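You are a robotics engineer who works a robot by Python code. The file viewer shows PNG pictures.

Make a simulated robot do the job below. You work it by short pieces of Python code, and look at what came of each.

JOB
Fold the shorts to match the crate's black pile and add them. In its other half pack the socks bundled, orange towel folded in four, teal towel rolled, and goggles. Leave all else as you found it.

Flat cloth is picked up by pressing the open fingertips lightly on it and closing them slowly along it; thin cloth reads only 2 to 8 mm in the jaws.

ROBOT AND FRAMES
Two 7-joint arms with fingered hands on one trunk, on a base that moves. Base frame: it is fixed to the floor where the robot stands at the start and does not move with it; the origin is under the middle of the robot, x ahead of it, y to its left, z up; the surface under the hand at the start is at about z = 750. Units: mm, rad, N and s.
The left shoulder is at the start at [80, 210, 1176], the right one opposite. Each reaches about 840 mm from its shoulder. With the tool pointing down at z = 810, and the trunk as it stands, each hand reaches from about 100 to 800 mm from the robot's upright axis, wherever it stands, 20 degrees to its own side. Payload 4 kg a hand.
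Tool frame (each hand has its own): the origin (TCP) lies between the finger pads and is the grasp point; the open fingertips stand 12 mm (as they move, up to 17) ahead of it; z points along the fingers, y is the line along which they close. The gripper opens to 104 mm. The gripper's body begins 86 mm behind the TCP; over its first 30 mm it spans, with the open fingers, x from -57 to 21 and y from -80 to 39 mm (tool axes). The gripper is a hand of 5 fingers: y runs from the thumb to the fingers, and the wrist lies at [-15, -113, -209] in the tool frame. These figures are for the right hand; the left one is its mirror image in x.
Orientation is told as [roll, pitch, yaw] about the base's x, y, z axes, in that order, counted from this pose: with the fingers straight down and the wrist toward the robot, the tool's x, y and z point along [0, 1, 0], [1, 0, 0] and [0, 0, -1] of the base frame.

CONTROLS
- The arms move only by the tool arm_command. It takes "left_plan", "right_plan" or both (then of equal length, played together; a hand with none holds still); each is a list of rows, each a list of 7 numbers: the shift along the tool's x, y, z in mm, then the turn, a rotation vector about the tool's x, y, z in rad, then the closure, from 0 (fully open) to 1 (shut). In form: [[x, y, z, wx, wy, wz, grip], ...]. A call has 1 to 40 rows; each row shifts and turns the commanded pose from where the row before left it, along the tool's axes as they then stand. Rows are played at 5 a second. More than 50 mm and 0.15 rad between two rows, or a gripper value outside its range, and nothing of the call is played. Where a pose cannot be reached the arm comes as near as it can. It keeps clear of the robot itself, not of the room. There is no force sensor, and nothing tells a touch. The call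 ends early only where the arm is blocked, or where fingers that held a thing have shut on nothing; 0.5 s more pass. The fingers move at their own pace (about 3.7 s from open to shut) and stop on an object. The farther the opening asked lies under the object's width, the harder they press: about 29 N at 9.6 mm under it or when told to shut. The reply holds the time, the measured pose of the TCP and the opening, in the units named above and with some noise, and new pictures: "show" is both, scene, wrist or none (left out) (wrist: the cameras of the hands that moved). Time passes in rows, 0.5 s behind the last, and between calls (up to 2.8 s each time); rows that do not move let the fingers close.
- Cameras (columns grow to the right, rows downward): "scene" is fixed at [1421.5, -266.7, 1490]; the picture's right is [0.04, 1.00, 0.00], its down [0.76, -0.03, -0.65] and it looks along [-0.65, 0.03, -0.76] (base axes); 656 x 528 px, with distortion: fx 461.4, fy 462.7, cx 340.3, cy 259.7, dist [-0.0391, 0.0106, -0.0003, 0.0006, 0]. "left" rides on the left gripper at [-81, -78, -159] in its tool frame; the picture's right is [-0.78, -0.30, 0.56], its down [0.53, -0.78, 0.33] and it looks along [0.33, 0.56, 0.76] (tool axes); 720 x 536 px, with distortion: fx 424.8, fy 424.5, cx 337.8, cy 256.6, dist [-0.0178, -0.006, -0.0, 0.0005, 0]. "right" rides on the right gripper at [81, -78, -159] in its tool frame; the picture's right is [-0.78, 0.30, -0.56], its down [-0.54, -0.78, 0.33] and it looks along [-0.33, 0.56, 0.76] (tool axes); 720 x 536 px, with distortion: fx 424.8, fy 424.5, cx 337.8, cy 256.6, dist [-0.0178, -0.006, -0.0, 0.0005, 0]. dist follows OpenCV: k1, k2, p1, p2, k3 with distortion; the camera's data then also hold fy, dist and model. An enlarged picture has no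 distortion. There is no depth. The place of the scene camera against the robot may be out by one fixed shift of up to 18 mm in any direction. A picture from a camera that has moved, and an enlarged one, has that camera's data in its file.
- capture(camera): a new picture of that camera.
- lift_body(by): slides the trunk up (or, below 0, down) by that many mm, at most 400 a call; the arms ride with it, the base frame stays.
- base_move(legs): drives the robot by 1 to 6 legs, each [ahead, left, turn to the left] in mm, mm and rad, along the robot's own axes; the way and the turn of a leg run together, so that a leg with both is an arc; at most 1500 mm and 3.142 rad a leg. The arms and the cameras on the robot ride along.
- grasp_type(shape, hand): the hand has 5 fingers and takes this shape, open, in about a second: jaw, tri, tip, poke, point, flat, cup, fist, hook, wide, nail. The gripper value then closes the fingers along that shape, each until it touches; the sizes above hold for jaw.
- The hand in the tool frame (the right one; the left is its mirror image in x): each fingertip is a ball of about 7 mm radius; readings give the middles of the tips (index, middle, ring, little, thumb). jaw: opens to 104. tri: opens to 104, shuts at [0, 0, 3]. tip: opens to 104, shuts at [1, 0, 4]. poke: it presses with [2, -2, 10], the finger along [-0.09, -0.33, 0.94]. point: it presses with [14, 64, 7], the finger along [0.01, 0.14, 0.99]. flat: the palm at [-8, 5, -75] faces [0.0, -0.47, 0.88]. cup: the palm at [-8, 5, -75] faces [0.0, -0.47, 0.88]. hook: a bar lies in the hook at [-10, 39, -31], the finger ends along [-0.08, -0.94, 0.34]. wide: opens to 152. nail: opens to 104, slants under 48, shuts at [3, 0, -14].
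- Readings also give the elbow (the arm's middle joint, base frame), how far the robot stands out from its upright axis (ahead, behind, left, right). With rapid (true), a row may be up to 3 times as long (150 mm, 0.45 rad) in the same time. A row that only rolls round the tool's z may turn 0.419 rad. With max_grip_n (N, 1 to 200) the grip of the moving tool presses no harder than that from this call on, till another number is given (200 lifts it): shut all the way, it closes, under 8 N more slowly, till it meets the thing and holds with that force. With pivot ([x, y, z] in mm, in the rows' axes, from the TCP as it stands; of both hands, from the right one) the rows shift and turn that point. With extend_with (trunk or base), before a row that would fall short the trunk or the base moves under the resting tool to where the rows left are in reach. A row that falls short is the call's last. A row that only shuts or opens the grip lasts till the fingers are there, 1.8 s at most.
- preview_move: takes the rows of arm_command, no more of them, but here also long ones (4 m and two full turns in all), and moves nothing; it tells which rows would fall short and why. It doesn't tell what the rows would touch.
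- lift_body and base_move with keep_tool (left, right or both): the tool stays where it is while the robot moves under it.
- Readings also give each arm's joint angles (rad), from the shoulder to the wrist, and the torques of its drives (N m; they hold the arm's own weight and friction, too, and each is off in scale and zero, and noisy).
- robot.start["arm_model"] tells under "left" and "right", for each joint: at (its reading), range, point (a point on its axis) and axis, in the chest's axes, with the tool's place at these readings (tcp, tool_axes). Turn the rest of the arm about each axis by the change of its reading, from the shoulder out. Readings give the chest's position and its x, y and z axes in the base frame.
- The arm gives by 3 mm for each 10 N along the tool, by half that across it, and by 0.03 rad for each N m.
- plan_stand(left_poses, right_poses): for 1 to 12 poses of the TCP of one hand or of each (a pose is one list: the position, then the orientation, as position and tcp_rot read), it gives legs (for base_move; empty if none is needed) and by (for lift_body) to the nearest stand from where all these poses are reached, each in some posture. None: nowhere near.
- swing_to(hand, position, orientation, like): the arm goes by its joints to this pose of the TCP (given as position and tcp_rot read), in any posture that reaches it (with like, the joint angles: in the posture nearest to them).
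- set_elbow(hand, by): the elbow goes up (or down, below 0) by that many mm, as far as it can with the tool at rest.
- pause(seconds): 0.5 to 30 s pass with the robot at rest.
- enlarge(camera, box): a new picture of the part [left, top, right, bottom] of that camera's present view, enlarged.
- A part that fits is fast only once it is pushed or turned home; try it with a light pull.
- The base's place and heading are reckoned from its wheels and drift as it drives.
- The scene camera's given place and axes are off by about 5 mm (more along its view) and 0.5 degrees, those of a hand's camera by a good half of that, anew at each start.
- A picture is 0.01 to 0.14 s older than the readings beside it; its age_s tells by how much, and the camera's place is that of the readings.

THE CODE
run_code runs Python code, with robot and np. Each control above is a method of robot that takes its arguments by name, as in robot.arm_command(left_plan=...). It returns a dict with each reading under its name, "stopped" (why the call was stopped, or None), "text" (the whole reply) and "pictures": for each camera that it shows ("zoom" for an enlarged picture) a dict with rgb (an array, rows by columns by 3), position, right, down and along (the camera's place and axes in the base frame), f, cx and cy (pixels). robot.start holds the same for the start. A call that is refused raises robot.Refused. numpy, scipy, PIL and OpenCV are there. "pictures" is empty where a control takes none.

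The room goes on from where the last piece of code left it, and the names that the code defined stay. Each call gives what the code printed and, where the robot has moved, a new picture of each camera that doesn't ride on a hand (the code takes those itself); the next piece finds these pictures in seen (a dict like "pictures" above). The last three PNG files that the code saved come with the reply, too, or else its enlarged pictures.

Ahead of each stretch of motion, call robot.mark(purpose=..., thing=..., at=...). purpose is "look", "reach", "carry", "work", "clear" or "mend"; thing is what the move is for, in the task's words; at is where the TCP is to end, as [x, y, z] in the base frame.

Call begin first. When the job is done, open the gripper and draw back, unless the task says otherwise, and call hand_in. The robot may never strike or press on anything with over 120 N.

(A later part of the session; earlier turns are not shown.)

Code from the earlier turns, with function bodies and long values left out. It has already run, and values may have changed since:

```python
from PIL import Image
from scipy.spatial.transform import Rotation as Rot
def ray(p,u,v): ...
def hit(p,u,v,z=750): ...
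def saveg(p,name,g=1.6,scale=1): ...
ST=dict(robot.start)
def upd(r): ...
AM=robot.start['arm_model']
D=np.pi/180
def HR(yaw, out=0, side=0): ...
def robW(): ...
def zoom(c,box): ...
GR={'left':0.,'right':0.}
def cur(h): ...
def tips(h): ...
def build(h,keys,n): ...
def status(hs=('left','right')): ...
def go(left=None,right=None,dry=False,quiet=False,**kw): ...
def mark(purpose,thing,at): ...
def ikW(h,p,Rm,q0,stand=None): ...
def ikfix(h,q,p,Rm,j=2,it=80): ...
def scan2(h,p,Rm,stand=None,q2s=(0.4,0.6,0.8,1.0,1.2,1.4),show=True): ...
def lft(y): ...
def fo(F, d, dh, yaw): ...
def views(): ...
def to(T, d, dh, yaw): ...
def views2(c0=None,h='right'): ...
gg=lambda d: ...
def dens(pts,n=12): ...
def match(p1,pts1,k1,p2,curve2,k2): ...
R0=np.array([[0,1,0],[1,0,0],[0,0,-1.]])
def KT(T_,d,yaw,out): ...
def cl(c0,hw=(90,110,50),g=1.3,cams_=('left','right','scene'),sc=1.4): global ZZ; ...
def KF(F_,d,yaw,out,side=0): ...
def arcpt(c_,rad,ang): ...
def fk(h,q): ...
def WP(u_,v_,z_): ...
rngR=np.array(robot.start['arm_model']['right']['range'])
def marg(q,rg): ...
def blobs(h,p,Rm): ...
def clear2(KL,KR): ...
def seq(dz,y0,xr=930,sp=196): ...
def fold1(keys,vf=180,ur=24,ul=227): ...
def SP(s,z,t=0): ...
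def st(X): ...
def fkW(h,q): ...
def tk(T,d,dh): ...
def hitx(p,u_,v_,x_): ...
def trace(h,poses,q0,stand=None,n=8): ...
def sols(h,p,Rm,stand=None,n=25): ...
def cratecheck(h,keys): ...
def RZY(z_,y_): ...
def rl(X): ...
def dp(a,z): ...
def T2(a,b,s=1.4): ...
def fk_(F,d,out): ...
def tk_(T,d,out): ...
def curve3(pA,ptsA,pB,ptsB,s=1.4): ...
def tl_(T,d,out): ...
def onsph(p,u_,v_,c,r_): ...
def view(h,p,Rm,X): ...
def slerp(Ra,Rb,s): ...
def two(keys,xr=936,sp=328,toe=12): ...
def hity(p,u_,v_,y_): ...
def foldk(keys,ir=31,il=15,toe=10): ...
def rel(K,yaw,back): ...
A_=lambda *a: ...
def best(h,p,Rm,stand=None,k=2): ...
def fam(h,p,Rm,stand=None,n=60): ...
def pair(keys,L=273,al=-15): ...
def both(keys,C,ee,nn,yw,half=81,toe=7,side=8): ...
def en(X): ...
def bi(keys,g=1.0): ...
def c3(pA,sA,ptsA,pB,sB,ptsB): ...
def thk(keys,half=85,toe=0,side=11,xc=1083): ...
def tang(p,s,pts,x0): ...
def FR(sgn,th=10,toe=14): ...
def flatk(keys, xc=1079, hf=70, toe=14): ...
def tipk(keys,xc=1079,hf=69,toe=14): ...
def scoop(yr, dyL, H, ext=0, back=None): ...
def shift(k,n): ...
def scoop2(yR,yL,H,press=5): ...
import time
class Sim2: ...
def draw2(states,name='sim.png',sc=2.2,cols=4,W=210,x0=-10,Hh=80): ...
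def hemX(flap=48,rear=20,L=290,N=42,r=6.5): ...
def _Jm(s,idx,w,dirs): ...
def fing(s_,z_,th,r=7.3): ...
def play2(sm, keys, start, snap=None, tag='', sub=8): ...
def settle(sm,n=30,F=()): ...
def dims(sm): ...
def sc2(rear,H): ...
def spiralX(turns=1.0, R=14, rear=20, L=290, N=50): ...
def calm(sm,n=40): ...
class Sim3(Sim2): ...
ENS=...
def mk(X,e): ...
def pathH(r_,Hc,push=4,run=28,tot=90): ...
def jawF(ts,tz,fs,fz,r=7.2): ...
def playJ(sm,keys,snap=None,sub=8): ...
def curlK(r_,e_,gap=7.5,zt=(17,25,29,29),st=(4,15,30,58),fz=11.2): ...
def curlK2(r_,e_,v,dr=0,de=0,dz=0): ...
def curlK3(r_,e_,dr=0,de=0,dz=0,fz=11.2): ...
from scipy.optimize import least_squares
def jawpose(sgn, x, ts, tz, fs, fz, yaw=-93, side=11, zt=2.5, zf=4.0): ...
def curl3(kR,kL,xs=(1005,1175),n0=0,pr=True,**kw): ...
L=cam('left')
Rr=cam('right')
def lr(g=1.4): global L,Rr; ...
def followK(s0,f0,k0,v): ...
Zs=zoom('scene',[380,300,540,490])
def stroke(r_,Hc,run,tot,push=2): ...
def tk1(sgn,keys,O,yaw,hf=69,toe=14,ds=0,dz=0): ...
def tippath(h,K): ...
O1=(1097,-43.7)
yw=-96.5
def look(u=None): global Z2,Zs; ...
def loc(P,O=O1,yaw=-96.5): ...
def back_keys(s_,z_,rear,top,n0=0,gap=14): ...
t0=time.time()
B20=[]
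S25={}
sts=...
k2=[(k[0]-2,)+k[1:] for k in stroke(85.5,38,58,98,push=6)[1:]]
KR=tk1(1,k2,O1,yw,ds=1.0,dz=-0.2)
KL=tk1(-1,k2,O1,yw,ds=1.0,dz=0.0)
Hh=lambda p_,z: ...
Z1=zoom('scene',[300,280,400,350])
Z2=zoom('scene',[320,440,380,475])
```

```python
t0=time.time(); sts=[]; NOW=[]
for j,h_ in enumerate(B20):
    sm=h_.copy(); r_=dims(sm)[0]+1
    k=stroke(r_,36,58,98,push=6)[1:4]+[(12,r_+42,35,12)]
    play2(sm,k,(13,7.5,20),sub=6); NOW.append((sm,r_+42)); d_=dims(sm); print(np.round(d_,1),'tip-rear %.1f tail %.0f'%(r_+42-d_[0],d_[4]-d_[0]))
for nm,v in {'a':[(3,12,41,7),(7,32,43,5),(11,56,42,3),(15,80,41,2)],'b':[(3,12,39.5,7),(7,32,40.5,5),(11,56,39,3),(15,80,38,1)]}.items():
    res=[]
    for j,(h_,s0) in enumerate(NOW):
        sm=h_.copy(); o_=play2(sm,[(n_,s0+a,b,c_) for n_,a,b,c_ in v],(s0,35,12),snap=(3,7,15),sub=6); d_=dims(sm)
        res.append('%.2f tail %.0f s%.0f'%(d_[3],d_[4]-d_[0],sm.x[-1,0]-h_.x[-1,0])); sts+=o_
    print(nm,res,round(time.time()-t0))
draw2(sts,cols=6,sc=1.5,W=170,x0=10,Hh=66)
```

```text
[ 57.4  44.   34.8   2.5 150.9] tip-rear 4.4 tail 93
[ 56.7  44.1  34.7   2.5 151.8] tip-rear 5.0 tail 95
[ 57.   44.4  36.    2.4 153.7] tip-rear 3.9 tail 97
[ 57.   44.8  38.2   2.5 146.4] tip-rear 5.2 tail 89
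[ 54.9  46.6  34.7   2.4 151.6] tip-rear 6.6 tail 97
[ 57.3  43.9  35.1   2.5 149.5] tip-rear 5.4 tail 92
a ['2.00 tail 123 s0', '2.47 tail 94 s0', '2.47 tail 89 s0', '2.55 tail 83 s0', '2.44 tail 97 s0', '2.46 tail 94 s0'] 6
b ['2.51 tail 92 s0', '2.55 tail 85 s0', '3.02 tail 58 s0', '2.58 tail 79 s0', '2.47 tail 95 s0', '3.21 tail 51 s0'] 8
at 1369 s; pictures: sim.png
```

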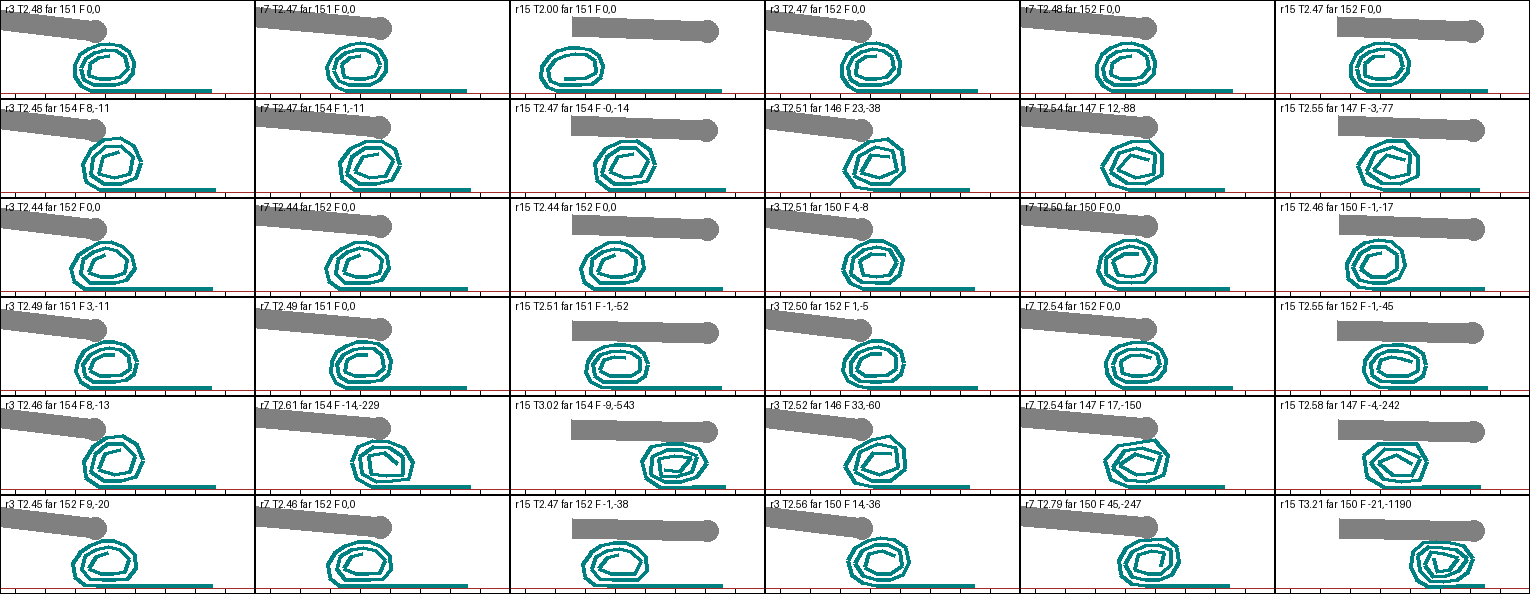

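```python
def outline(p,pts,sc_,a=23.5):
    f=A_(np.cos(yw*D),np.sin(yw*D),0); o=np.array(p['position'],float); out=[]
    for u_,v_ in pts:
        r_=ray(p,u_,v_); so=(o[:2]-np.array(O1))@f[:2]; ds_=r_@f; dz_=r_[2]; n_=np.array([-dz_,ds_]); n_/=np.linalg.norm(n_)
        # ellipse centre (sc_,b), half axes a,b; support in direction n_
        c0=n_@np.array([so,o[2]-750]); bs=np.linspace(10,30,401); sup=n_[0]*sc_+n_[1]*bs+np.sqrt((a*n_[0])**2+(bs*n_[1])**2)
        b_=bs[np.abs(sup-c0).argmin()]; P=o+r_*((sc_-so)/ds_); out.append((round(loc(P)[0]),round(2*b_,1)))
    return out
def topedge(p,us):
    im=np.asarray(p['rgb']).astype(int); m=(im[...,1]-im[...,0]>25); return [(u_,np.nonzero(m[:,u_])[0].min()-0.5) for u_ in us if m[:,u_].any() and np.nonzero(m[:,u_])[0].min()>2]
pl=topedge(L,range(280,400,15)); pr_=topedge(Rr,range(275,390,15)); print(pl,pr_)
print('left cam',outline(L,pl,194.5)); print('right cam',outline(Rr,pr_,194.5))
Z3=zoom('left',[240,0,480,200]); Z4=zoom('right',[180,0,420,200])
ims=[np.asarray(z_['rgb']) for z_ in (Z3,Z4)]; Image.fromarray((255*(np.hstack(ims)/255.)**(1/1.3)).astype(np.uint8)).save('z3.png')
```

```text
[(280, np.float64(126.5)), (295, np.float64(112.5)), (310, np.float64(98.5)), (325, np.float64(85.5)), (340, np.float64(71.5)), (355, np.float64(57.5)), (370, np.float64(44.5)), (385, np.float64(30.5))] [(275, np.float64(18.5)), (290, np.float64(32.5)), (305, np.float64(45.5)), (320, np.float64(59.5)), (335, np.float64(73.5)), (350, np.float64(87.5)), (365, np.float64(101.5)), (380, np.float64(115.5))]
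left cam [(38, np.float64(41.0)), (26, np.float64(41.0)), (14, np.float64(41.0)), (3, np.float64(40.6)), (-8, np.float64(40.6)), (-20, np.float64(40.7)), (-31, np.float64(40.3)), (-42, np.float64(40.3))]
right cam [(49, np.float64(39.9)), (38, np.float64(39.8)), (28, np.float64(40.0)), (16, np.float64(39.9)), (5, np.float64(39.8)), (-6, np.float64(39.7)), (-18, np.float64(39.6)), (-29, np.float64(39.5))]
at 1369 s; pictures: z3.png
```

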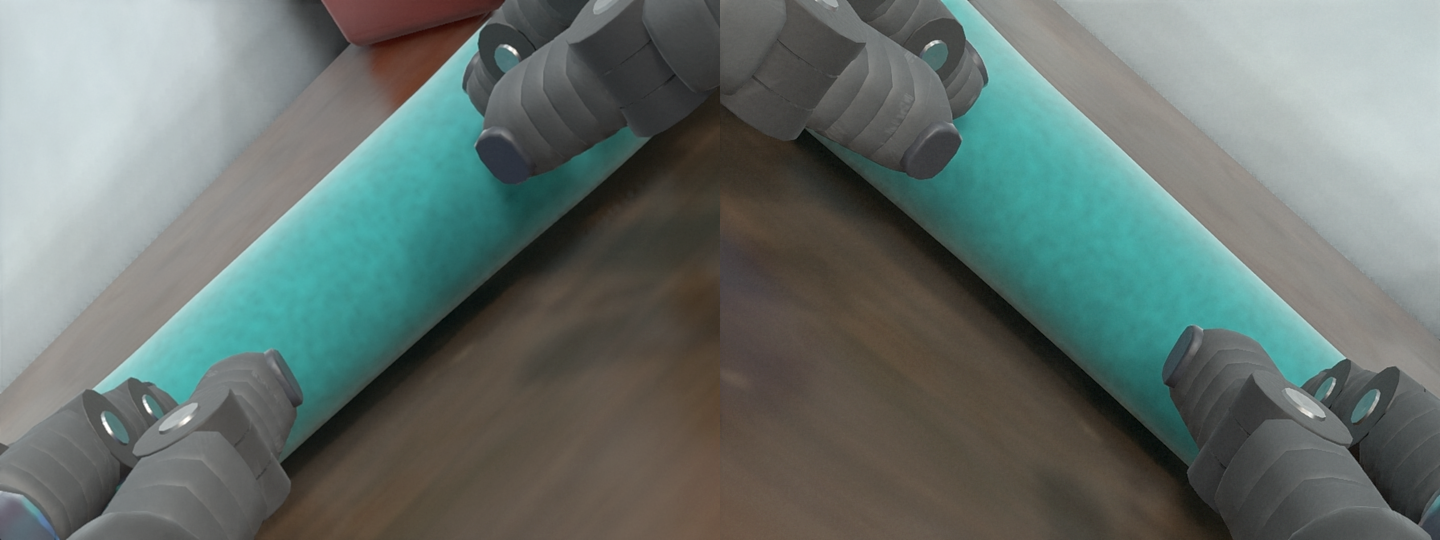

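```python
k2=[(3,193,40.5,7),(7,213,42,6),(10,228,41.3,5)]
KR=tk1(1,k2,O1,yw,ds=1.0,dz=0.2); KL=tk1(-1,k2,O1,yw,ds=1.0,dz=0.2)
mark('work','teal towel',KR[-1][1])
go(left=KL,right=KR,quiet=True)
def look2(u):
    global Zs,Z2
    for h in ('left','right'): print(h,tips(h)[:4].round(1).tolist())
    Zs=zoom('scene',[270,300,460,490]); saveg(Zs,'z.png',1.4,1.5)
    Z2=zoom('scene',[u,432,u+80,487]); saveg(Z2,'z2.png',1.4,1.1); lr()
look2(295)
```

```text
left [[1121.2, -258.6, 792.3], [1139.2, -278.1, 791.2], [1163.3, -276.9, 791.1], [1193.2, -260.7, 793.2]]
right [[1024.9, -247.7, 792.6], [1004.1, -262.1, 790.9], [981.4, -256.0, 790.6], [955.4, -234.1, 793.2]]
at 1371 s; pictures: scene, z.png, z2.png, lr.png
```

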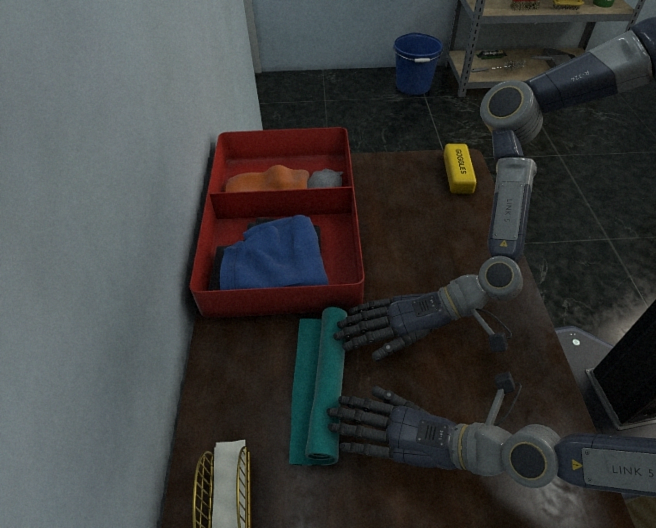

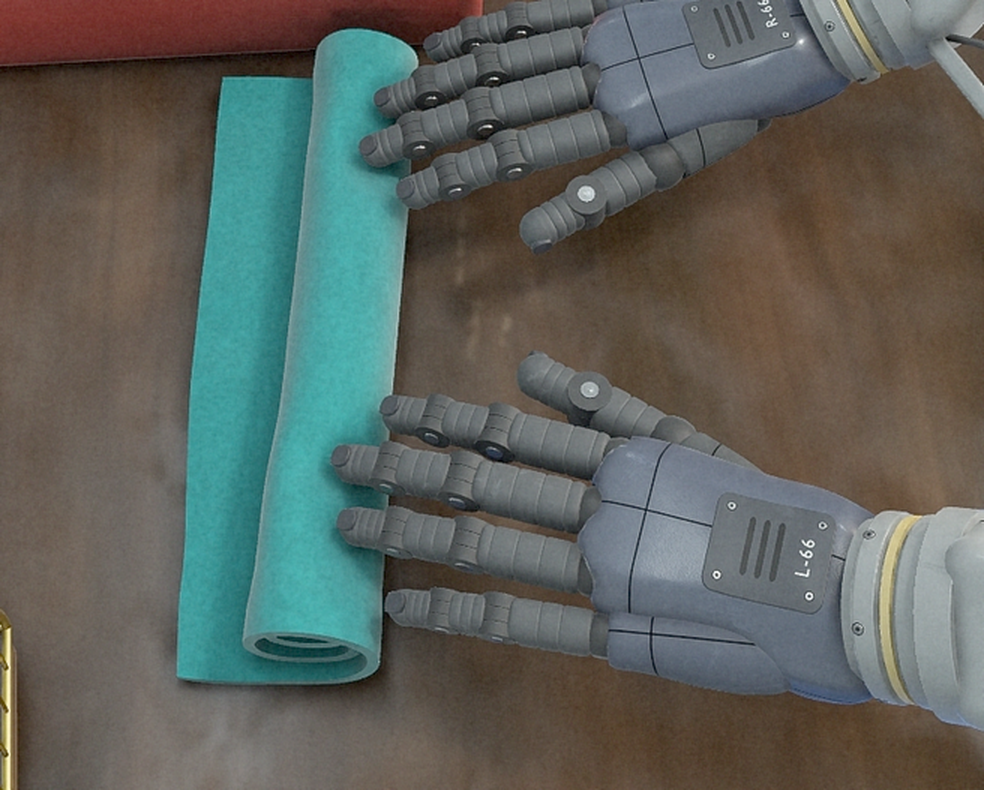

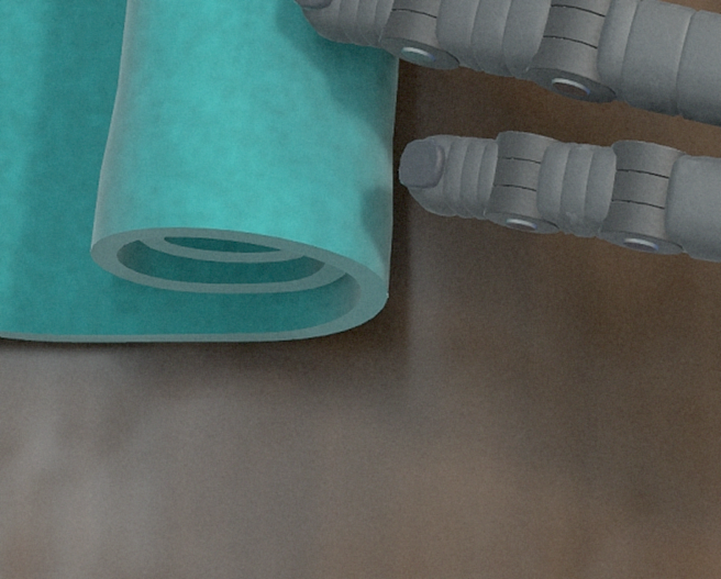

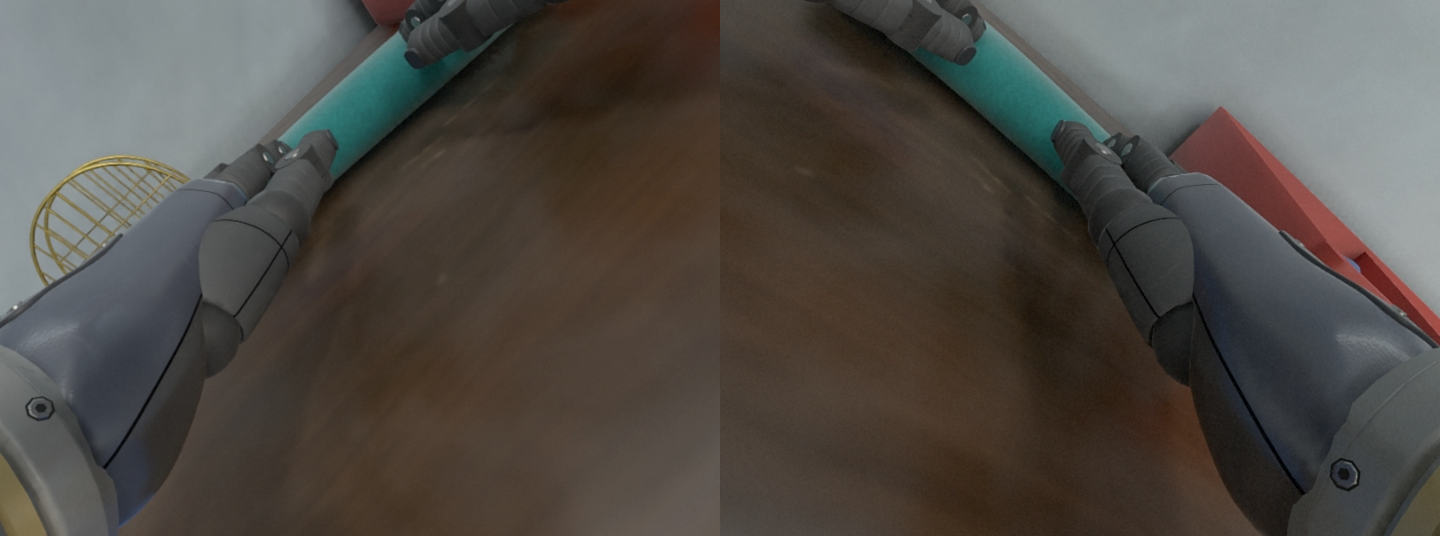

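```python
for p_ in [(418,62),(405,230),(394,380),(383,560),(380,660)]: print('rear',loc(Hh(p_,770)),Hh(p_,770).round())
for p_ in [(315,50),(302,180),(286,350),(260,520),(243,640)]: print('front',loc(Hh(p_,771)),Hh(p_,771).round())
for p_ in [(222,77),(192,350),(177,677)]: print('far',loc(Hh(p_,754)),Hh(p_,754).round())
print('holder',Hh((10,620),800).round(),Hh((17,700),760).round())
print(outline(L,topedge(L,range(295,400,30)),235),outline(Rr,topedge(Rr,range(275,390,30)),235))
t0=time.time(); sts=[]; FIT=[]
for e in [dict(c=c_,Mf=Mf,N=N_,mut=mut,muc=muc,muf=muf) for c_,Mf,N_ in ((17,30,36),(17,10,28)) for mut,muc,muf in ((.3,.6,1.0),(.3,.9,1.5),(.45,.9,1.5))]:
    sm=mk(spiralX(2.0,20.6,rear=20,N=e['N'],L=305),e); bk=fing(14,7.5,20)
    for i in range(25): sm.v*=0; sm.step([bk])
    d0=dims(sm); r_=d0[0]
    k=stroke(r_,38,58,98,push=6)[1:]; sts+=play2(sm,k,(14,7.5,20),snap=(10,21),sub=6); d1=dims(sm); e_=k[-1]
    sts+=play2(sm,[(3,e_[1]+10.5,40.5,7),(7,e_[1]+30.5,42,6),(10,e_[1]+45.5,41.3,5)],e_[1:],snap=(10,),sub=6); d2=dims(sm)
    FIT.append((e,sm,e_[1]+45.5)); print(list(e.values()),np.round(d0,1),np.round(d1,1),np.round(d2,1),round(time.time()-t0))
draw2(sts,cols=6,sc=1.2,W=210,x0=10,Hh=66)
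```

```text
rear [-124.6  213.1] [ 949. -241.  770.]
rear [-41.2 213.5] [1032. -251.  770.]
rear [ 24.7 213.6] [1097. -259.  770.]
rear [ 94.9 212.9] [1167. -266.  770.]
rear [130.3 211.4] [1203. -269.  770.]
front [-127.2  259.3] [ 941. -287.  771.]
front [-61.3 258.5] [1007. -294.  771.]
front [ 15.5 257.2] [1083. -301.  771.]
front [ 83.6 259.8] [1151. -311.  771.]
front [127.1 261. ] [1194. -317.  771.]
far [-121.2  301.4] [ 942. -329.  754.]
far [ 10.2 297. ] [1074. -340.  754.]
far [136.4 285.1] [1200. -342.  754.]
holder [1193. -396.  800.] [1207. -399.  760.]
[(31, np.float64(42.6)), (8, np.float64(42.3)), (-14, np.float64(42.1)), (-36, np.float64(41.5))] [(45, np.float64(40.6)), (23, np.float64(41.2)), (1, np.float64(41.0)), (-22, np.float64(40.8))]
[17, 30, 36, 0.3, 0.6, 1.0] [ 19.7  44.2  37.8   2.  138.8] [ 97.7  49.3  31.5   2.6 167.4] [133.3  47.1  34.6   2.9 192.7] 1
[17, 30, 36, 0.3, 0.9, 1.5] [ 19.6  44.1  37.9   2.  138.8] [ 95.9  48.7  31.    2.6 165.1] [139.9  47.2  34.4   2.7 206.5] 3
[17, 30, 36, 0.45, 0.9, 1.5] [ 19.6  44.1  37.9   2.  138.8] [ 85.   49.3  31.    3.  144.4] [101.9  45.7  37.5   3.1 144.6] 4
[17, 10, 28, 0.3, 0.6, 1.0] [ 18.7  45.5  36.9   2.  138.3] [ 99.4  49.7  32.9   2.6 172. ] [104.4  46.9  36.2   2.5 180.8] 5
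[17, 10, 28, 0.3, 0.9, 1.5] [ 18.6  43.7  38.4   2.  138.3] [ 98.5  50.1  32.5   2.6 171.1] [137.8  49.1  34.4   2.6 208.7] 6
[17, 10, 28, 0.45, 0.9, 1.5] [ 18.6  43.7  38.4   2.  138.3] [ 96.7  50.3  32.5   2.6 167.8] [131.7  48.4  34.9   2.9 189.2] 8
at 1371 s; pictures: sim.png
```

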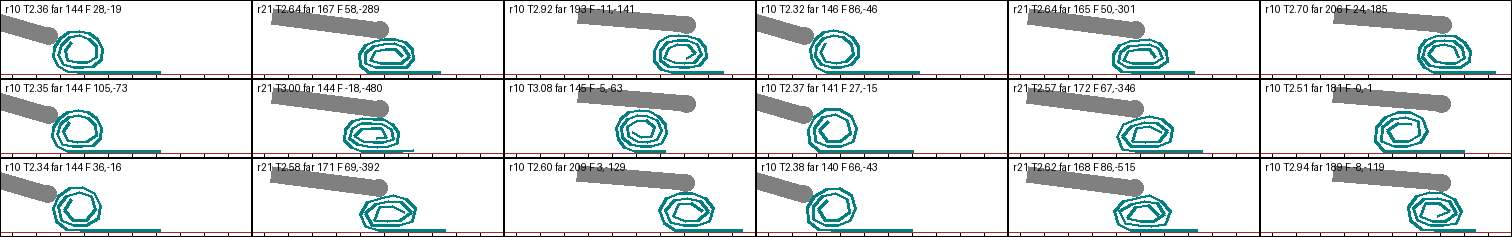

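```python
print(robW()); print({h:[np.round(j['range'],2).tolist() for j in AM[h]['joints']] if 'joints' in AM[h] else list(AM[h].keys()) for h in ('right',)})
```

```text
(np.float64(928.3034471698036), np.float64(413.58284125055656), np.float64(-82.83009326698101), np.float64(1193.3))
{'right': ['at', 'range', 'point', 'axis', 'slides', 'tcp', 'tool_axes']}
at 1371 s; pictures: none, as the robot has not moved
```

```python
print(np.round(rngR,2).tolist())
x_,y_,hd_,zc_=robW()
for zc in (1193,1080):
    for yaw,o_,sd in ((-180,0,40),(-180,20,40),(-180,0,50),(-180,10,30),(-180,20,25),(-180,-15,45),(0,0,-40),(0,-20,-40)):
        Rm=HR(yaw,o_,sd); p_=A_(500,-362,779); wr=p_+Rm@A_(-15,-113,-209); sh=A_(730,308,zc-(1193-1176)+0)
        S_=[s for s in sols('right',p_,Rm,(x_,y_,hd_,zc),12) if s[1][1]>0.1]
        print(zc,yaw,o_,sd,'wrist',wr.round(),len(S_),(round(S_[0][0],2),S_[0][1].round(2).tolist(),S_[0][2].round().tolist()) if S_ else '')
```

```text
[[-1.87, 1.87], [-1.15, 2.16], [-2.57, 2.57], [0.03, 2.57], [-2.86, 2.86], [-2.01, 2.01], [-3.0, 3.0]]
1193 -180 0 40 wrist [ 613. -216.  929.] 0 
1193 -180 20 40 wrist [ 678. -249.  890.] 0 
1193 -180 0 50 wrist [ 613. -192.  902.] 11 (np.float64(0.17), [0.47, 1.06, -1.67, 0.2, 0.2, -0.57, 2.81], [623.0, 70.0, 1050.0])
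1193 -180 10 30 wrist [ 648. -256.  933.] 0 
1193 -180 20 25 wrist [ 678. -282.  916.] 0 
1193 -180 -15 45 wrist [ 555. -188.  932.] 12 (np.float64(0.23), [0.32, 1.14, 1.85, 0.26, -1.85, -0.23, 1.35], [696.0, 37.0, 1074.0])
1193 0 0 -40 wrist [ 387. -239.  949.] 0 
1193 0 -20 -40 wrist [ 465. -222.  969.] 0 
1080 -180 0 40 wrist [ 613. -216.  929.] 8 (np.float64(0.57), [0.24, 1.01, 0.35, 0.61, 2.25, 0.85, -1.42], [711.0, 68.0, 905.0])
1080 -180 20 40 wrist [ 678. -249.  890.] 10 (np.float64(0.15), [0.31, 1.21, -1.2, 0.19, -0.09, -1.09, 2.47], [661.0, 41.0, 968.0])
1080 -180 0 50 wrist [ 613. -192.  902.] 7 (np.float64(0.69), [-0.03, 1.2, 1.55, 0.73, 1.35, 0.33, -1.48], [794.0, 38.0, 972.0])
1080 -180 10 30 wrist [ 648. -256.  933.] 9 (np.float64(0.19), [0.24, 1.2, 0.24, 0.23, -1.13, -1.0, 1.97], [703.0, 39.0, 956.0])
1080 -180 20 25 wrist [ 678. -282.  916.] 0 
1080 -180 -15 45 wrist [ 555. -188.  932.] 8 (np.float64(0.67), [0.72, 1.03, -0.77, 0.71, 0.22, -0.81, 1.78], [580.0, 111.0, 913.0])
1080 0 0 -40 wrist [ 387. -239.  949.] 0 
1080 0 -20 -40 wrist [ 465. -222.  969.] 0
at 1371 s; pictures: none, as the robot has not moved
```

```python
ENS2=[dict(c=c_,Mf=Mf,N=N_,mut=mut,muc=muc,muf=muf) for c_,Mf,N_,mut,muc,muf in ((17,30,36,.3,.6,1.0),(18,30,36,.25,.9,1.5),(17,10,28,.3,.6,1.0),(18,20,30,.3,.9,1.2),(17,50,40,.28,.8,0.8))]
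t0=time.time(); B24=[]; sts=[]
for e in ENS2:
    sm=mk(spiralX(2.38,21.5,rear=20,N=e['N'],L=305),e); bk=fing(15,7.5,20)
    for i in range(25): sm.v*=0; sm.step([bk])
    B24.append(sm); print(np.round(dims(sm),1))
for j,h_ in enumerate(B24):
    sm=h_.copy(); r_=dims(sm)[0]; bk=fing(15,7.5,20)
    for z_ in np.linspace(50,28,30): sm.step([bk,fing(r_+15,z_,5+(50-z_)*.3)])
    sm.F=sm.F[1:]; d0=dims(sm); sts.append((sm.x.copy(),sm.F.copy(),str(np.round(d0,1))))
    play2(sm,[(8,r_-25,28,11.6)],(r_+15,28,11.6),sub=6); d1=dims(sm); sts.append((sm.x.copy(),sm.F.copy(),str(np.round(d1,1))))
    bk=fing(d1[0]-9,7.5,20)
    for z_ in np.r_[np.linspace(28,55,30),[55]*15]: sm.step([fing(r_-25,z_,11.6),bk])
    sts.append((sm.x.copy(),sm.F.copy(),str(np.round(dims(sm),1))))
print(time.time()-t0); draw2(sts,cols=6,sc=1.4,W=180,x0=-50,Hh=66)
```

```text
[18.3 44.7 41.9  2.3 98.4]
[18.3 44.2 42.2  2.3 98.5]
[19.  45.3 40.2  2.3 98. ]
[17.8 44.9 41.3  2.3 98.2]
[19.  45.1 41.2  2.3 98.5]
5.352201700210571
at 1371 s; pictures: sim.png
```

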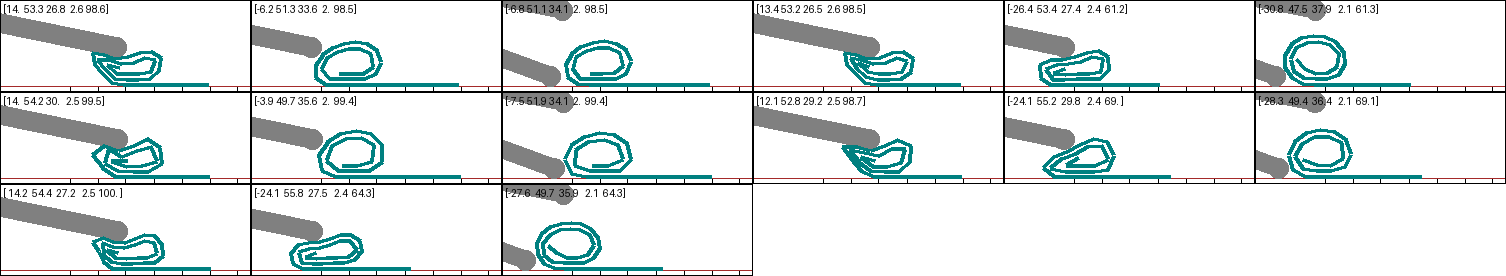

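```python
t0=time.time(); sts=[]; HK={}
VV={'a':((36,46,20),[(3,36,34,20),(11,-4,32,20)]),
    'b':((38,46,32),[(3,39,35,32),(7,28,27,36),(13,-6,25,36)]),
    'c':((36,47,40),[(3,39,35,42),(7,30,24,50),(13,-4,19,52)])}
for nm,(st_,kk_) in VV.items():
    res=[]
    for j,h_ in enumerate(B24):
        sm=h_.copy(); r_=dims(sm)[0]; bk=fing(15,7.5,20); k0=kk_[0]
        for a in np.linspace(0,1,18): sm.step([bk,fing(r_+st_[0]+(k0[1]-st_[0])*a,st_[1]+(k0[2]-st_[1])*a,k0[3])])
        sm.F=sm.F[1:]; sm.step(sm.F); 
        if j in(0,2): sts.append((sm.x.copy(),sm.F.copy(),str(np.round(dims(sm),1))))
        play2(sm,[(k[0]-3,r_+k[1],k[2],k[3]) for k in kk_[1:]],(r_+k0[1],k0[2],k0[3]),sub=6); d1=dims(sm)
        if j in(0,2): sts.append((sm.x.copy(),sm.F.copy(),str(np.round(d1,1))))
        bk=fing(d1[0]-6,7.5,20); e_=kk_[-1]
        for z_ in np.r_[np.linspace(e_[2],55,30),[55]*15]: sm.step([fing(r_+e_[1]+(z_-e_[2])*.3,z_,e_[3]),bk])
        d2=dims(sm); HK[nm,j]=(sm,d1[0]-6)
        if j in(0,2): sts.append((sm.x.copy(),sm.F.copy(),str(np.round(d2,1))))
        res.append('mv%.0f tail %.0f>%.0f w%.0f'%(d1[4]-h_.x[-1,0],d1[4]-d1[0]-d1[1]/2,d2[4]-d2[0]-d2[1]/2,d2[1]))
    print(nm,res,round(time.time()-t0))
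draw2(sts,cols=6,sc=1.4,W=180,x0=-60,Hh=66)
```

```text
a ['mv0 tail 79>78 w50', 'mv-0 tail 79>78 w49', 'mv0 tail 76>78 w50', 'mv-0 tail 78>80 w49', 'mv0 tail 78>77 w51'] 3
b ['mv-6 tail 79>76 w50', 'mv-10 tail 76>76 w49', 'mv-33 tail 59>65 w47', 'mv-26 tail 66>72 w48', 'mv-20 tail 69>73 w50'] 8
c ['mv-21 tail 68>71 w50', 'mv-27 tail 62>68 w48', 'mv-31 tail 59>64 w48', 'mv-23 tail 65>71 w49', 'mv-33 tail 59>65 w48'] 12
at 1371 s; pictures: sim.png
```

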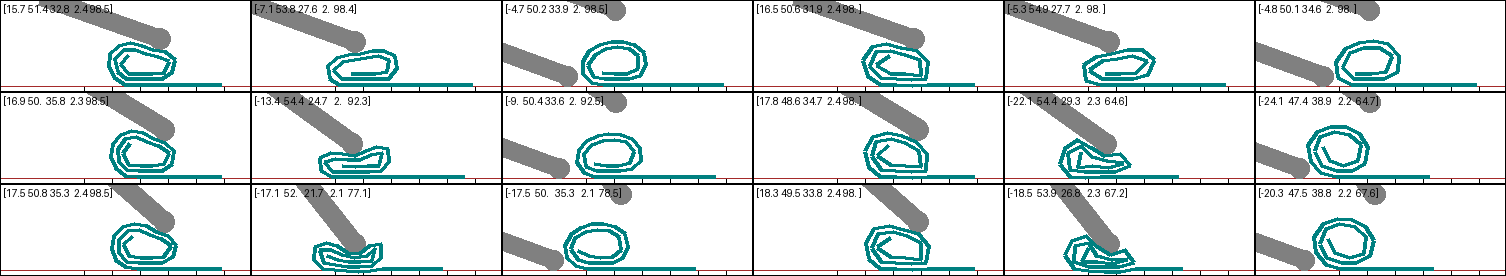

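```python
def jk(n_,cs,cz,d_,o_):
    c_,s_=np.cos(o_*D),np.sin(o_*D); return (n_,cs-d_/2*c_,cz-d_/2*s_,cs+d_/2*c_,cz+d_/2*s_)
def dense(keys):
    K=np.array(keys,float); return [jk(n_,*[np.interp(n_,K[:,0],K[:,j]) for j in (1,2,3,4)]) for n_ in range(int(K[-1,0])+1)]
t0=time.time(); sts=[]; CL={}
for nm,dc,oe in (('a',40,-50),('b',47,-50)):
    res=[]
    for j,h_ in enumerate(B24):
        sm=h_.copy(); d0=dims(sm); c0=d0[0]+d0[1]/2
        keys=[(0,c0,22,64,26),(5,c0,21,dc,26),(8,c0-4,28,dc,10),(18,c0-20,29,dc,oe),(21,c0-20,26,dc+6,oe+5),(26,c0-16,24,66,-25),(29,c0-14,24,74,-18)]
        o_=playJ(sm,dense(keys),sub=6,snap=(5,8,18,21,26,29)); d1=dims(sm); CL[nm,j]=(sm,keys[-1])
        if j in (0,1,2): sts+=o_
        res.append('T%.2f tail %.0f>%.0f %.0fx%.0f'%(d1[3],d0[4]-d0[0]-d0[1]/2,d1[4]-d1[0]-d1[1]/2,d1[1],d1[2]))
    print(nm,res,round(time.time()-t0))
draw2(sts,cols=6,sc=1.7,W=150,x0=-30,Hh=76)
```

```text
a ['T2.02 tail 58>72 51x34', 'T2.43 tail 58>46 49x39', 'T2.50 tail 56>28 55x35', 'T2.41 tail 58>46 50x38', 'T2.06 tail 57>69 51x26'] 8
b ['T2.35 tail 58>60 45x33', 'T2.42 tail 58>50 50x37', 'T2.36 tail 56>62 42x32', 'T2.42 tail 58>51 52x35', 'T2.03 tail 57>72 50x35'] 16
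at 1371 s; pictures: sim.png
```

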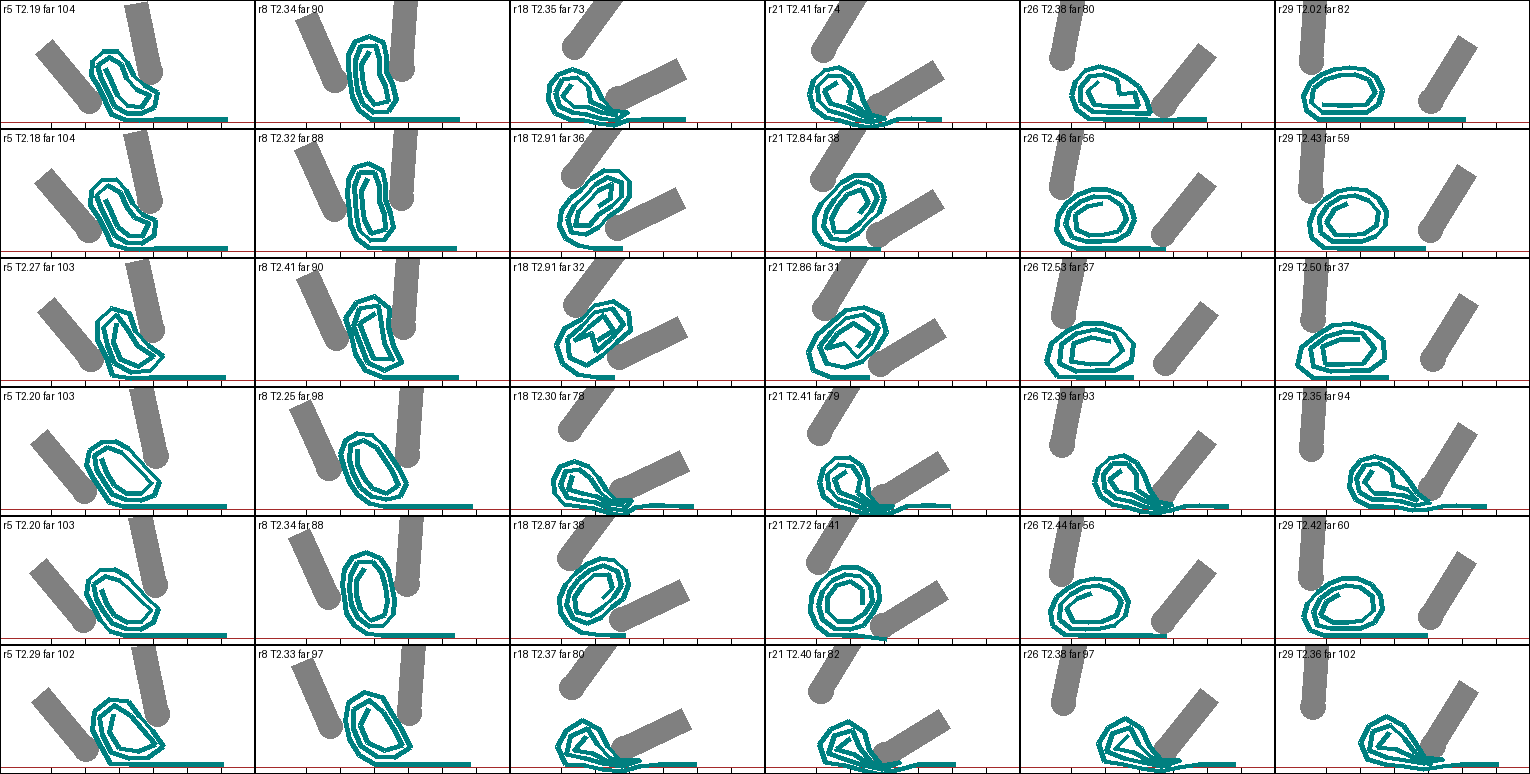

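```python
def play3(sm,keys,snap=(),sub=6):
    # keys: row, thumb s,z, finger s,z, flat s,z,slope
    K=np.array(keys,float); out=[]; n=int(K[-1,0])
    for i in range(1,n*sub+1):
        q=[np.interp(i/sub,K[:,0],K[:,j]) for j in range(1,8)]; sm.step(jawF(*q[:4])+[fing(*q[4:])])
        if i%sub==0 and (i//sub) in snap: d_=dims(sm); out.append((sm.x.copy(),sm.F.copy(),'r%d T%.2f %.0fx%.0f tail %.0f'%(i//sub,d_[3],d_[1],d_[2],d_[4]-d_[0]-d_[1]/2)))
    return out
t0=time.time(); sts=[]; PIN=[]
for j,h_ in enumerate(B24):
    sm=h_.copy(); d0=dims(sm); r_=d0[0]; f_=d0[4]-3
    for z_ in np.linspace(50,40,12): sm.step([fing(15,7.5,20),fing(r_+12,z_,6)])
    sm.F=np.zeros((0,5))
    keys=[(0,r_-12,8,f_,13,r_+12,40,6),(1,r_-12,8,f_,10.7,r_+12,40,6),(6,r_+2,8,f_,10.7,r_+38,41.5,5),(11,r_+17,8,f_,10.7,r_+64,41.5,4),(13,r_+20,8,f_,10.7,r_+64,41.5,4),(17,r_+20,8,f_,10.7,r_+62,60,8),(22,r_-5,8,f_-25,10.7,r_+30,70,8)]
    sts+=play3(sm,keys,snap=(6,11,22)); PIN.append((sm,keys[-1]))
    sm=sm.copy(); d1=dims(sm); r1=d1[0]; k=keys[-1]; far=(0,90,8)
    keys=[(0,)+k[1:5]+far,(2,r1-4,9,k[3]+4,15)+far,(5,r1+6,20,k[3]+20,18)+far,(8,r1+21,32,k[3]+36,22)+far,(11,r1+40,40,k[3]+52,28)+far,(14,r1+58,42,k[3]+66,32)+far]
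    sts+=play3(sm,keys,snap=(8,11,14))
print(time.time()-t0); draw2(sts,cols=6,sc=1.7,W=150,x0=-10,Hh=76)
```

```text
11.227941513061523
at 1371 s; pictures: sim.png
```

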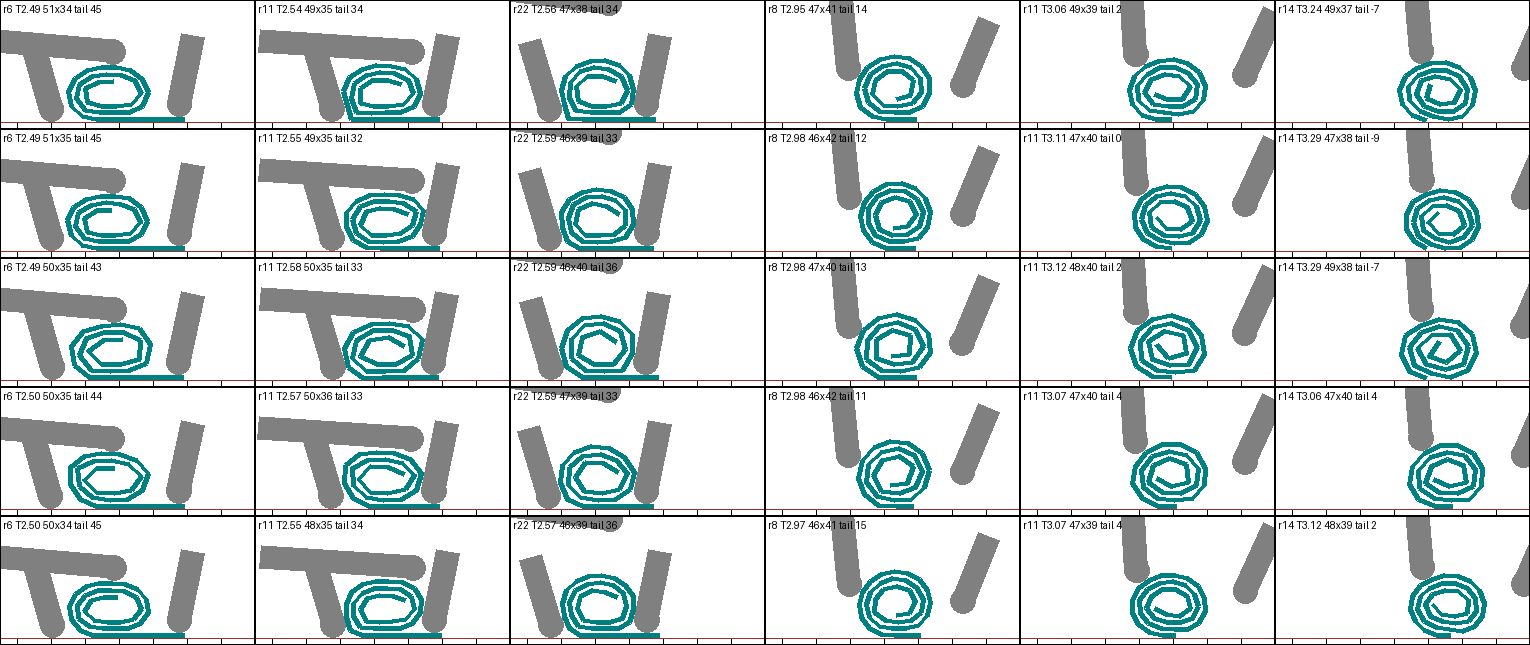

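```python
def HP(yaw,out,side): return Rot.from_euler('z',yaw*D).as_matrix()@Rot.from_euler('y',-out*D).as_matrix()@Rot.from_euler('x',side*D).as_matrix()@R0
def LW(lat,s_,z_,O=None,yaw=None):
    O=O1 if O is None else O; yaw=yw if yaw is None else yaw
    f=A_(np.cos(yaw*D),np.sin(yaw*D),0); e=A_(-f[1],f[0],0); return A_(O[0],O[1],750+z_)+e*lat+f*s_
def jawL(lat,ts,tz,fs,fz,side=13,O=None,yaw=None,fin=(-11,4.0)):
    yaw_=yw if yaw is None else yaw
    def f(v):
        dd=HP(0,v[0],side)@np.array([fin[0],v[1],fin[1]-2.5]); return [dd[0]-(fs-ts),dd[2]-(fz-tz)]
    o_,d_=least_squares(f,[0,fs-ts]).x; Rm=HP(yaw_,o_,side)
    return LW(lat,ts,tz,O,yaw)-Rm@np.array([0,-d_/2,2.5]),Rm,gg(d_),o_,d_
def spheres(h,p,Rm,shape,d_=60):
    sg=1 if h=='right' else -1
    body=[((-18,0,-95),40),((-15,-45,-130),45),((-15,-85,-175),45),((-15,-113,-209),50),((81,-78,-159),30),((40,-88,-175),14)]
    if shape=='flat': F_=[((11,96,-24),9),((-11,106,-19),9),((-33,97,-24),9),((-55,76,-37),9),((41,57,-47),10),((30,30,-58),14),((18,0,-72),20),((8,65,-41),11),((5,35,-58),16),((-20,45,-54),16),((-45,35,-58),16)]
    else: F_=[((6,d_/2,3),8),((-11,d_/2,4),8),((-28,d_/2,0),8),((-43,d_/2,-14),8),((0,-d_/2,2),9),((2,-d_/2-12,-22),13),((5,-d_/4-28,-52),22),((8,d_/2+14,-22),11),((-11,d_/2+16,-22),11),((-30,d_/2+14,-24),11),((8,d_/4+24,-52),14),((-18,d_/4+26,-52),16),((-45,d_/4+20,-56),14)]
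    return [(p+Rm@np.array([sg*c_[0],c_[1],c_[2]],float),r_) for c_,r_ in body+F_]
def clear3(KL,KR,shL,shR):
    n=max(K[-1][0] for K in (KL,KR) if K); hold=[(n,None,None,None)]
    rl,PL_=build('left',KL or hold,n); rr_,PR_=build('right',KR or hold,n); out=[]; cr=[]
    for i in range(n):
        A1=spheres('left',*PL_[i],shL,14+104*(1-rl[i][6])); B1=spheres('right',*PR_[i],shR,14+104*(1-rr_[i][6]))
        out.append(round(min(np.linalg.norm(a-b)-ra-rb for a,ra in A1 for b,rb in B1)))
        cr.append(round(min(np.linalg.norm(b-np.clip(b,[451,-524,750],[934,-213,832]))-rb for b,rb in B1)))
    return out,cr
p_,Rm,g_,o_,d_=jawL(-12,193,8.5,294,10.5); print(p_.round(1),o_,d_)
hov=p_+A_(0,0,68); Rh=HP(yw,6,13)
p0,R0_=cur('right')
KR=[(3,p0+A_(5,0,24),slerp(R0_,Rh,0.1),0.0),(11,hov,Rh,0.0)]
go(right=KR,dry=True); print(clear3(None,KR,'flat','flat')); print(tippath('right',KR).round().tolist())
```

```text
[1057.  -284.   763.9] 3.367392229811783 100.94309175261573
right max step 26.9 rot 0.045
every row is in reach
right fingertips at the last pose, as now bent (base frame): [[1091.0, -365.0, 868.0], [1069.0, -374.0, 859.0], [1047.0, -364.0, 857.0], [1025.0, -340.0, 861.0], [1117.0, -325.0, 892.0]]
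right model: max err 0.2 lowest elbow [ 700.   64. 1026.] last elbow [ 778.   33. 1090.] q [-0.11  1.22 -1.51  0.59  0.63 -0.8   1.39]
([9, 9, 11, 16, 24, 36, 53, 72, 80, 90, 102], [12, 12, 14, 14, 16, 18, 22, 28, 35, 43, 53])
[[1003.0, -264.0, 798.0], [1003.0, -265.0, 805.0], [1005.0, -265.0, 813.0], [1005.0, -269.0, 818.0], [1005.0, -277.0, 824.0], [1007.0, -288.0, 829.0], [1010.0, -303.0, 835.0], [1014.0, -320.0, 841.0], [1018.0, -340.0, 847.0], [1024.0, -362.0, 853.0], [1030.0, -385.0, 859.0]]
at 1371 s; pictures: scene
```

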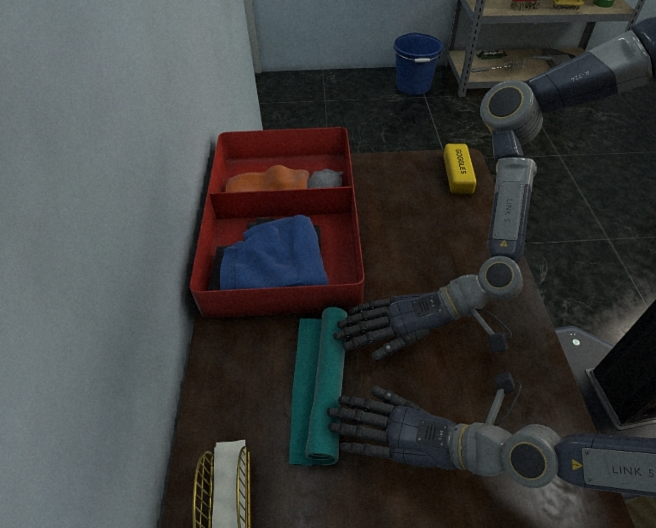

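```python
qR=np.array(ST['right_joint angles']); qL=np.array(ST['left_joint angles']); status()
for zc in (1193,1090):
    st_=(x_,y_,hd_,zc); print(zc,'left',[np.round(v_,2) for v_ in ikW('left',*cur('left'),qL,st_)])
    for sd in (13,22,30,36):
        out=[]
        for ts in (193,232):
            p_,Rm,g_,o_,d_=jawL(-10,ts,8.5,294,10.5,side=sd,fin=(-28,0.5)); q_,e_,el=ikW('right',p_,Rm,[0.1,1.1,-1.6,0.8,0.5,-0.9,1.5],st_)
            B1=spheres('right',p_,Rm,'jaw',d_); cr=min(np.linalg.norm(b-np.clip(b,[451,-524,750],[934,-213,832]))-rb for b,rb in B1)
            out.append('out %.0f err %.1f q4 %.2f crate %.0f'%(o_,e_,q_[3],cr))
        print('  side',sd,out)
```

```text
left at [1159.1 -189.2  731.7] off [-0.5  1.3 -0.6] rot off [ 0.3  0.1 -0.1] open 0.0 elbow [1350.  221. 1026.] q [ 0.76  0.96 -1.87  1.03  0.19  0.01  0.96] tq [1.08, 11.0, 4.14, 3.32, 0.01, 0.7, 0.01]
   tips [[-12.6, 95.6, -25.1], [11.1, 106.3, -19.9], [33.3, 97.7, -24.1], [55.5, 75.1, -36.5], [-40.3, 55.0, -46.7]] low z [785.3 784.2 784.1 786.2 790.1]
right at [1004.5 -171.2  731.5] off [ 1.5  1.5 -0.8] rot off [ 0.1 -0.4  0.4] open 96.0 elbow [ 699.   67. 1022.] q [ 0.17  0.94 -1.9   1.1  -0.18 -0.98  1.92] tq [0.02, 10.91, 5.54, 3.28, -0.72, -0.65, -0.02]
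   tips [[11.5, 96.2, -25.1], [-11.1, 106.2, -19.6], [-32.8, 98.0, -23.5], [-55.5, 76.0, -36.3], [41.0, 57.7, -47.3]] low z [785.6 783.9 783.6 786.2 791.8]
t 1371.3 chest z 1193.3
1193 left [array([ 0.75,  0.95, -1.87,  1.01,  0.19,  0.02,  0.96]), np.float64(0.06), array([1349.69,  218.52, 1024.3 ])]
  side 13 ['out 4 err 0.2 q4 0.24 crate 49', 'out 6 err 7.7 q4 0.20 crate 48']
  side 22 ['out 6 err 0.3 q4 0.46 crate 35', 'out 10 err 0.1 q4 0.33 crate 33']
  side 30 ['out 8 err 0.0 q4 0.54 crate 18', 'out 13 err 0.0 q4 0.43 crate 14']
  side 36 ['out 10 err 0.1 q4 0.56 crate 4', 'out 16 err 0.3 q4 0.44 crate 0']
1090 left [array([ 0.81,  1.26, -1.97,  1.32,  0.34, -0.14,  1.09]), np.float64(0.09), array([1390.07,  207.07, 1005.95])]
  side 13 ['out 4 err 0.0 q4 0.63 crate 49', 'out 6 err 0.1 q4 0.53 crate 48']
  side 22 ['out 6 err 0.0 q4 0.79 crate 35', 'out 10 err 0.0 q4 0.72 crate 33']
  side 30 ['out 8 err 0.0 q4 0.88 crate 18', 'out 13 err 0.0 q4 0.82 crate 14']
  side 36 ['out 10 err 0.1 q4 0.91 crate 4', 'out 16 err 0.0 q4 0.85 crate 0']
at 1371 s; pictures: none, as the robot has not moved
```

```python
RING=(-28,0.5)
p_,Rm,g_,o_,d_=jawL(-7,193,8.5,294,10.0,side=24,fin=RING); print(p_.round(1),o_,d_)
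hov=p_+A_(0,2,68); Rh=HP(yw,9,24)
KR=[(3,p0+A_(7,0,24),slerp(R0_,Rh,0.08),0.0),(11,hov,Rh,0.0)]
c_=clear3(None,KR,'flat','flat'); print(c_); go(right=KR,dry=True)
assert min(c_[0])>=5 and min(c_[1])>=8
mark('reach','teal towel',p_)
go(right=KR,quiet=True); upd(robot.grasp_type(shape='jaw',hand='right')); GR['right']=0.0
status(); look2(295)
```

```text
[1061.6 -284.   766.3] 6.2825138019779185 100.55758075203204
([9, 10, 11, 18, 28, 40, 57, 76, 83, 93, 107], [12, 14, 16, 16, 17, 19, 23, 28, 35, 42, 51])
right max step 26.8 rot 0.054
every row is in reach
right fingertips at the last pose, as now bent (base frame): [[1090.0, -360.0, 876.0], [1070.0, -370.0, 864.0], [1049.0, -362.0, 857.0], [1026.0, -338.0, 855.0], [1111.0, -318.0, 902.0]]
right model: max err 0.1 lowest elbow [ 700.   64. 1025.] last elbow [ 740.   33. 1079.] q [ 0.02  1.17 -1.58  0.76  0.49 -0.64  1.63]
left at [1159.4 -189.3  731.6] off [-0.2  1.2 -0.7] rot off [0.3 0.1 0. ] open 0.0 elbow [1351.  221. 1026.] q [ 0.76  0.96 -1.87  1.03  0.19  0.01  0.96] tq [0.57, 10.56, 4.34, 3.04, -0.08, 0.83, -0.01]
   tips [[-12.6, 95.6, -25.1], [11.1, 106.3, -19.9], [33.3, 97.7, -24.1], [55.5, 75.1, -36.5], [-40.3, 55.0, -46.7]] low z [785.2 784.1 784.  786.1 790. ]
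right at [1062.5 -281.1  833.1] off [ 0.9  0.9 -1.2] rot off [ 0.1 -0.5  0.3] open 100.0 elbow [ 735.   35. 1075.] q [ 0.03  1.17 -1.56  0.78  0.48 -0.65  1.63] tq [0.55, 14.76, 4.74, 2.57, -0.44, 0.76, 0.0]
   tips [[6.1, 59.0, 3.1], [-11.4, 62.4, 3.9], [-27.9, 63.9, -1.4], [-44.1, 59.2, -20.7], [10.9, -51.9, 3.5]] low z [834.9 827.5 825.7 835.7 819.5]
t 1375.6 chest z 1193.7
left [[1121.6, -258.8, 792.2], [1139.7, -278.2, 791.1], [1163.8, -277.0, 791.0], [1193.6, -260.7, 793.1]]
right [[1062.8, -339.8, 841.9], [1046.8, -342.7, 834.5], [1029.5, -342.6, 832.7], [1007.6, -333.8, 842.7]]
at 1376 s; pictures: scene, z.png, z2.png, lr.png
```

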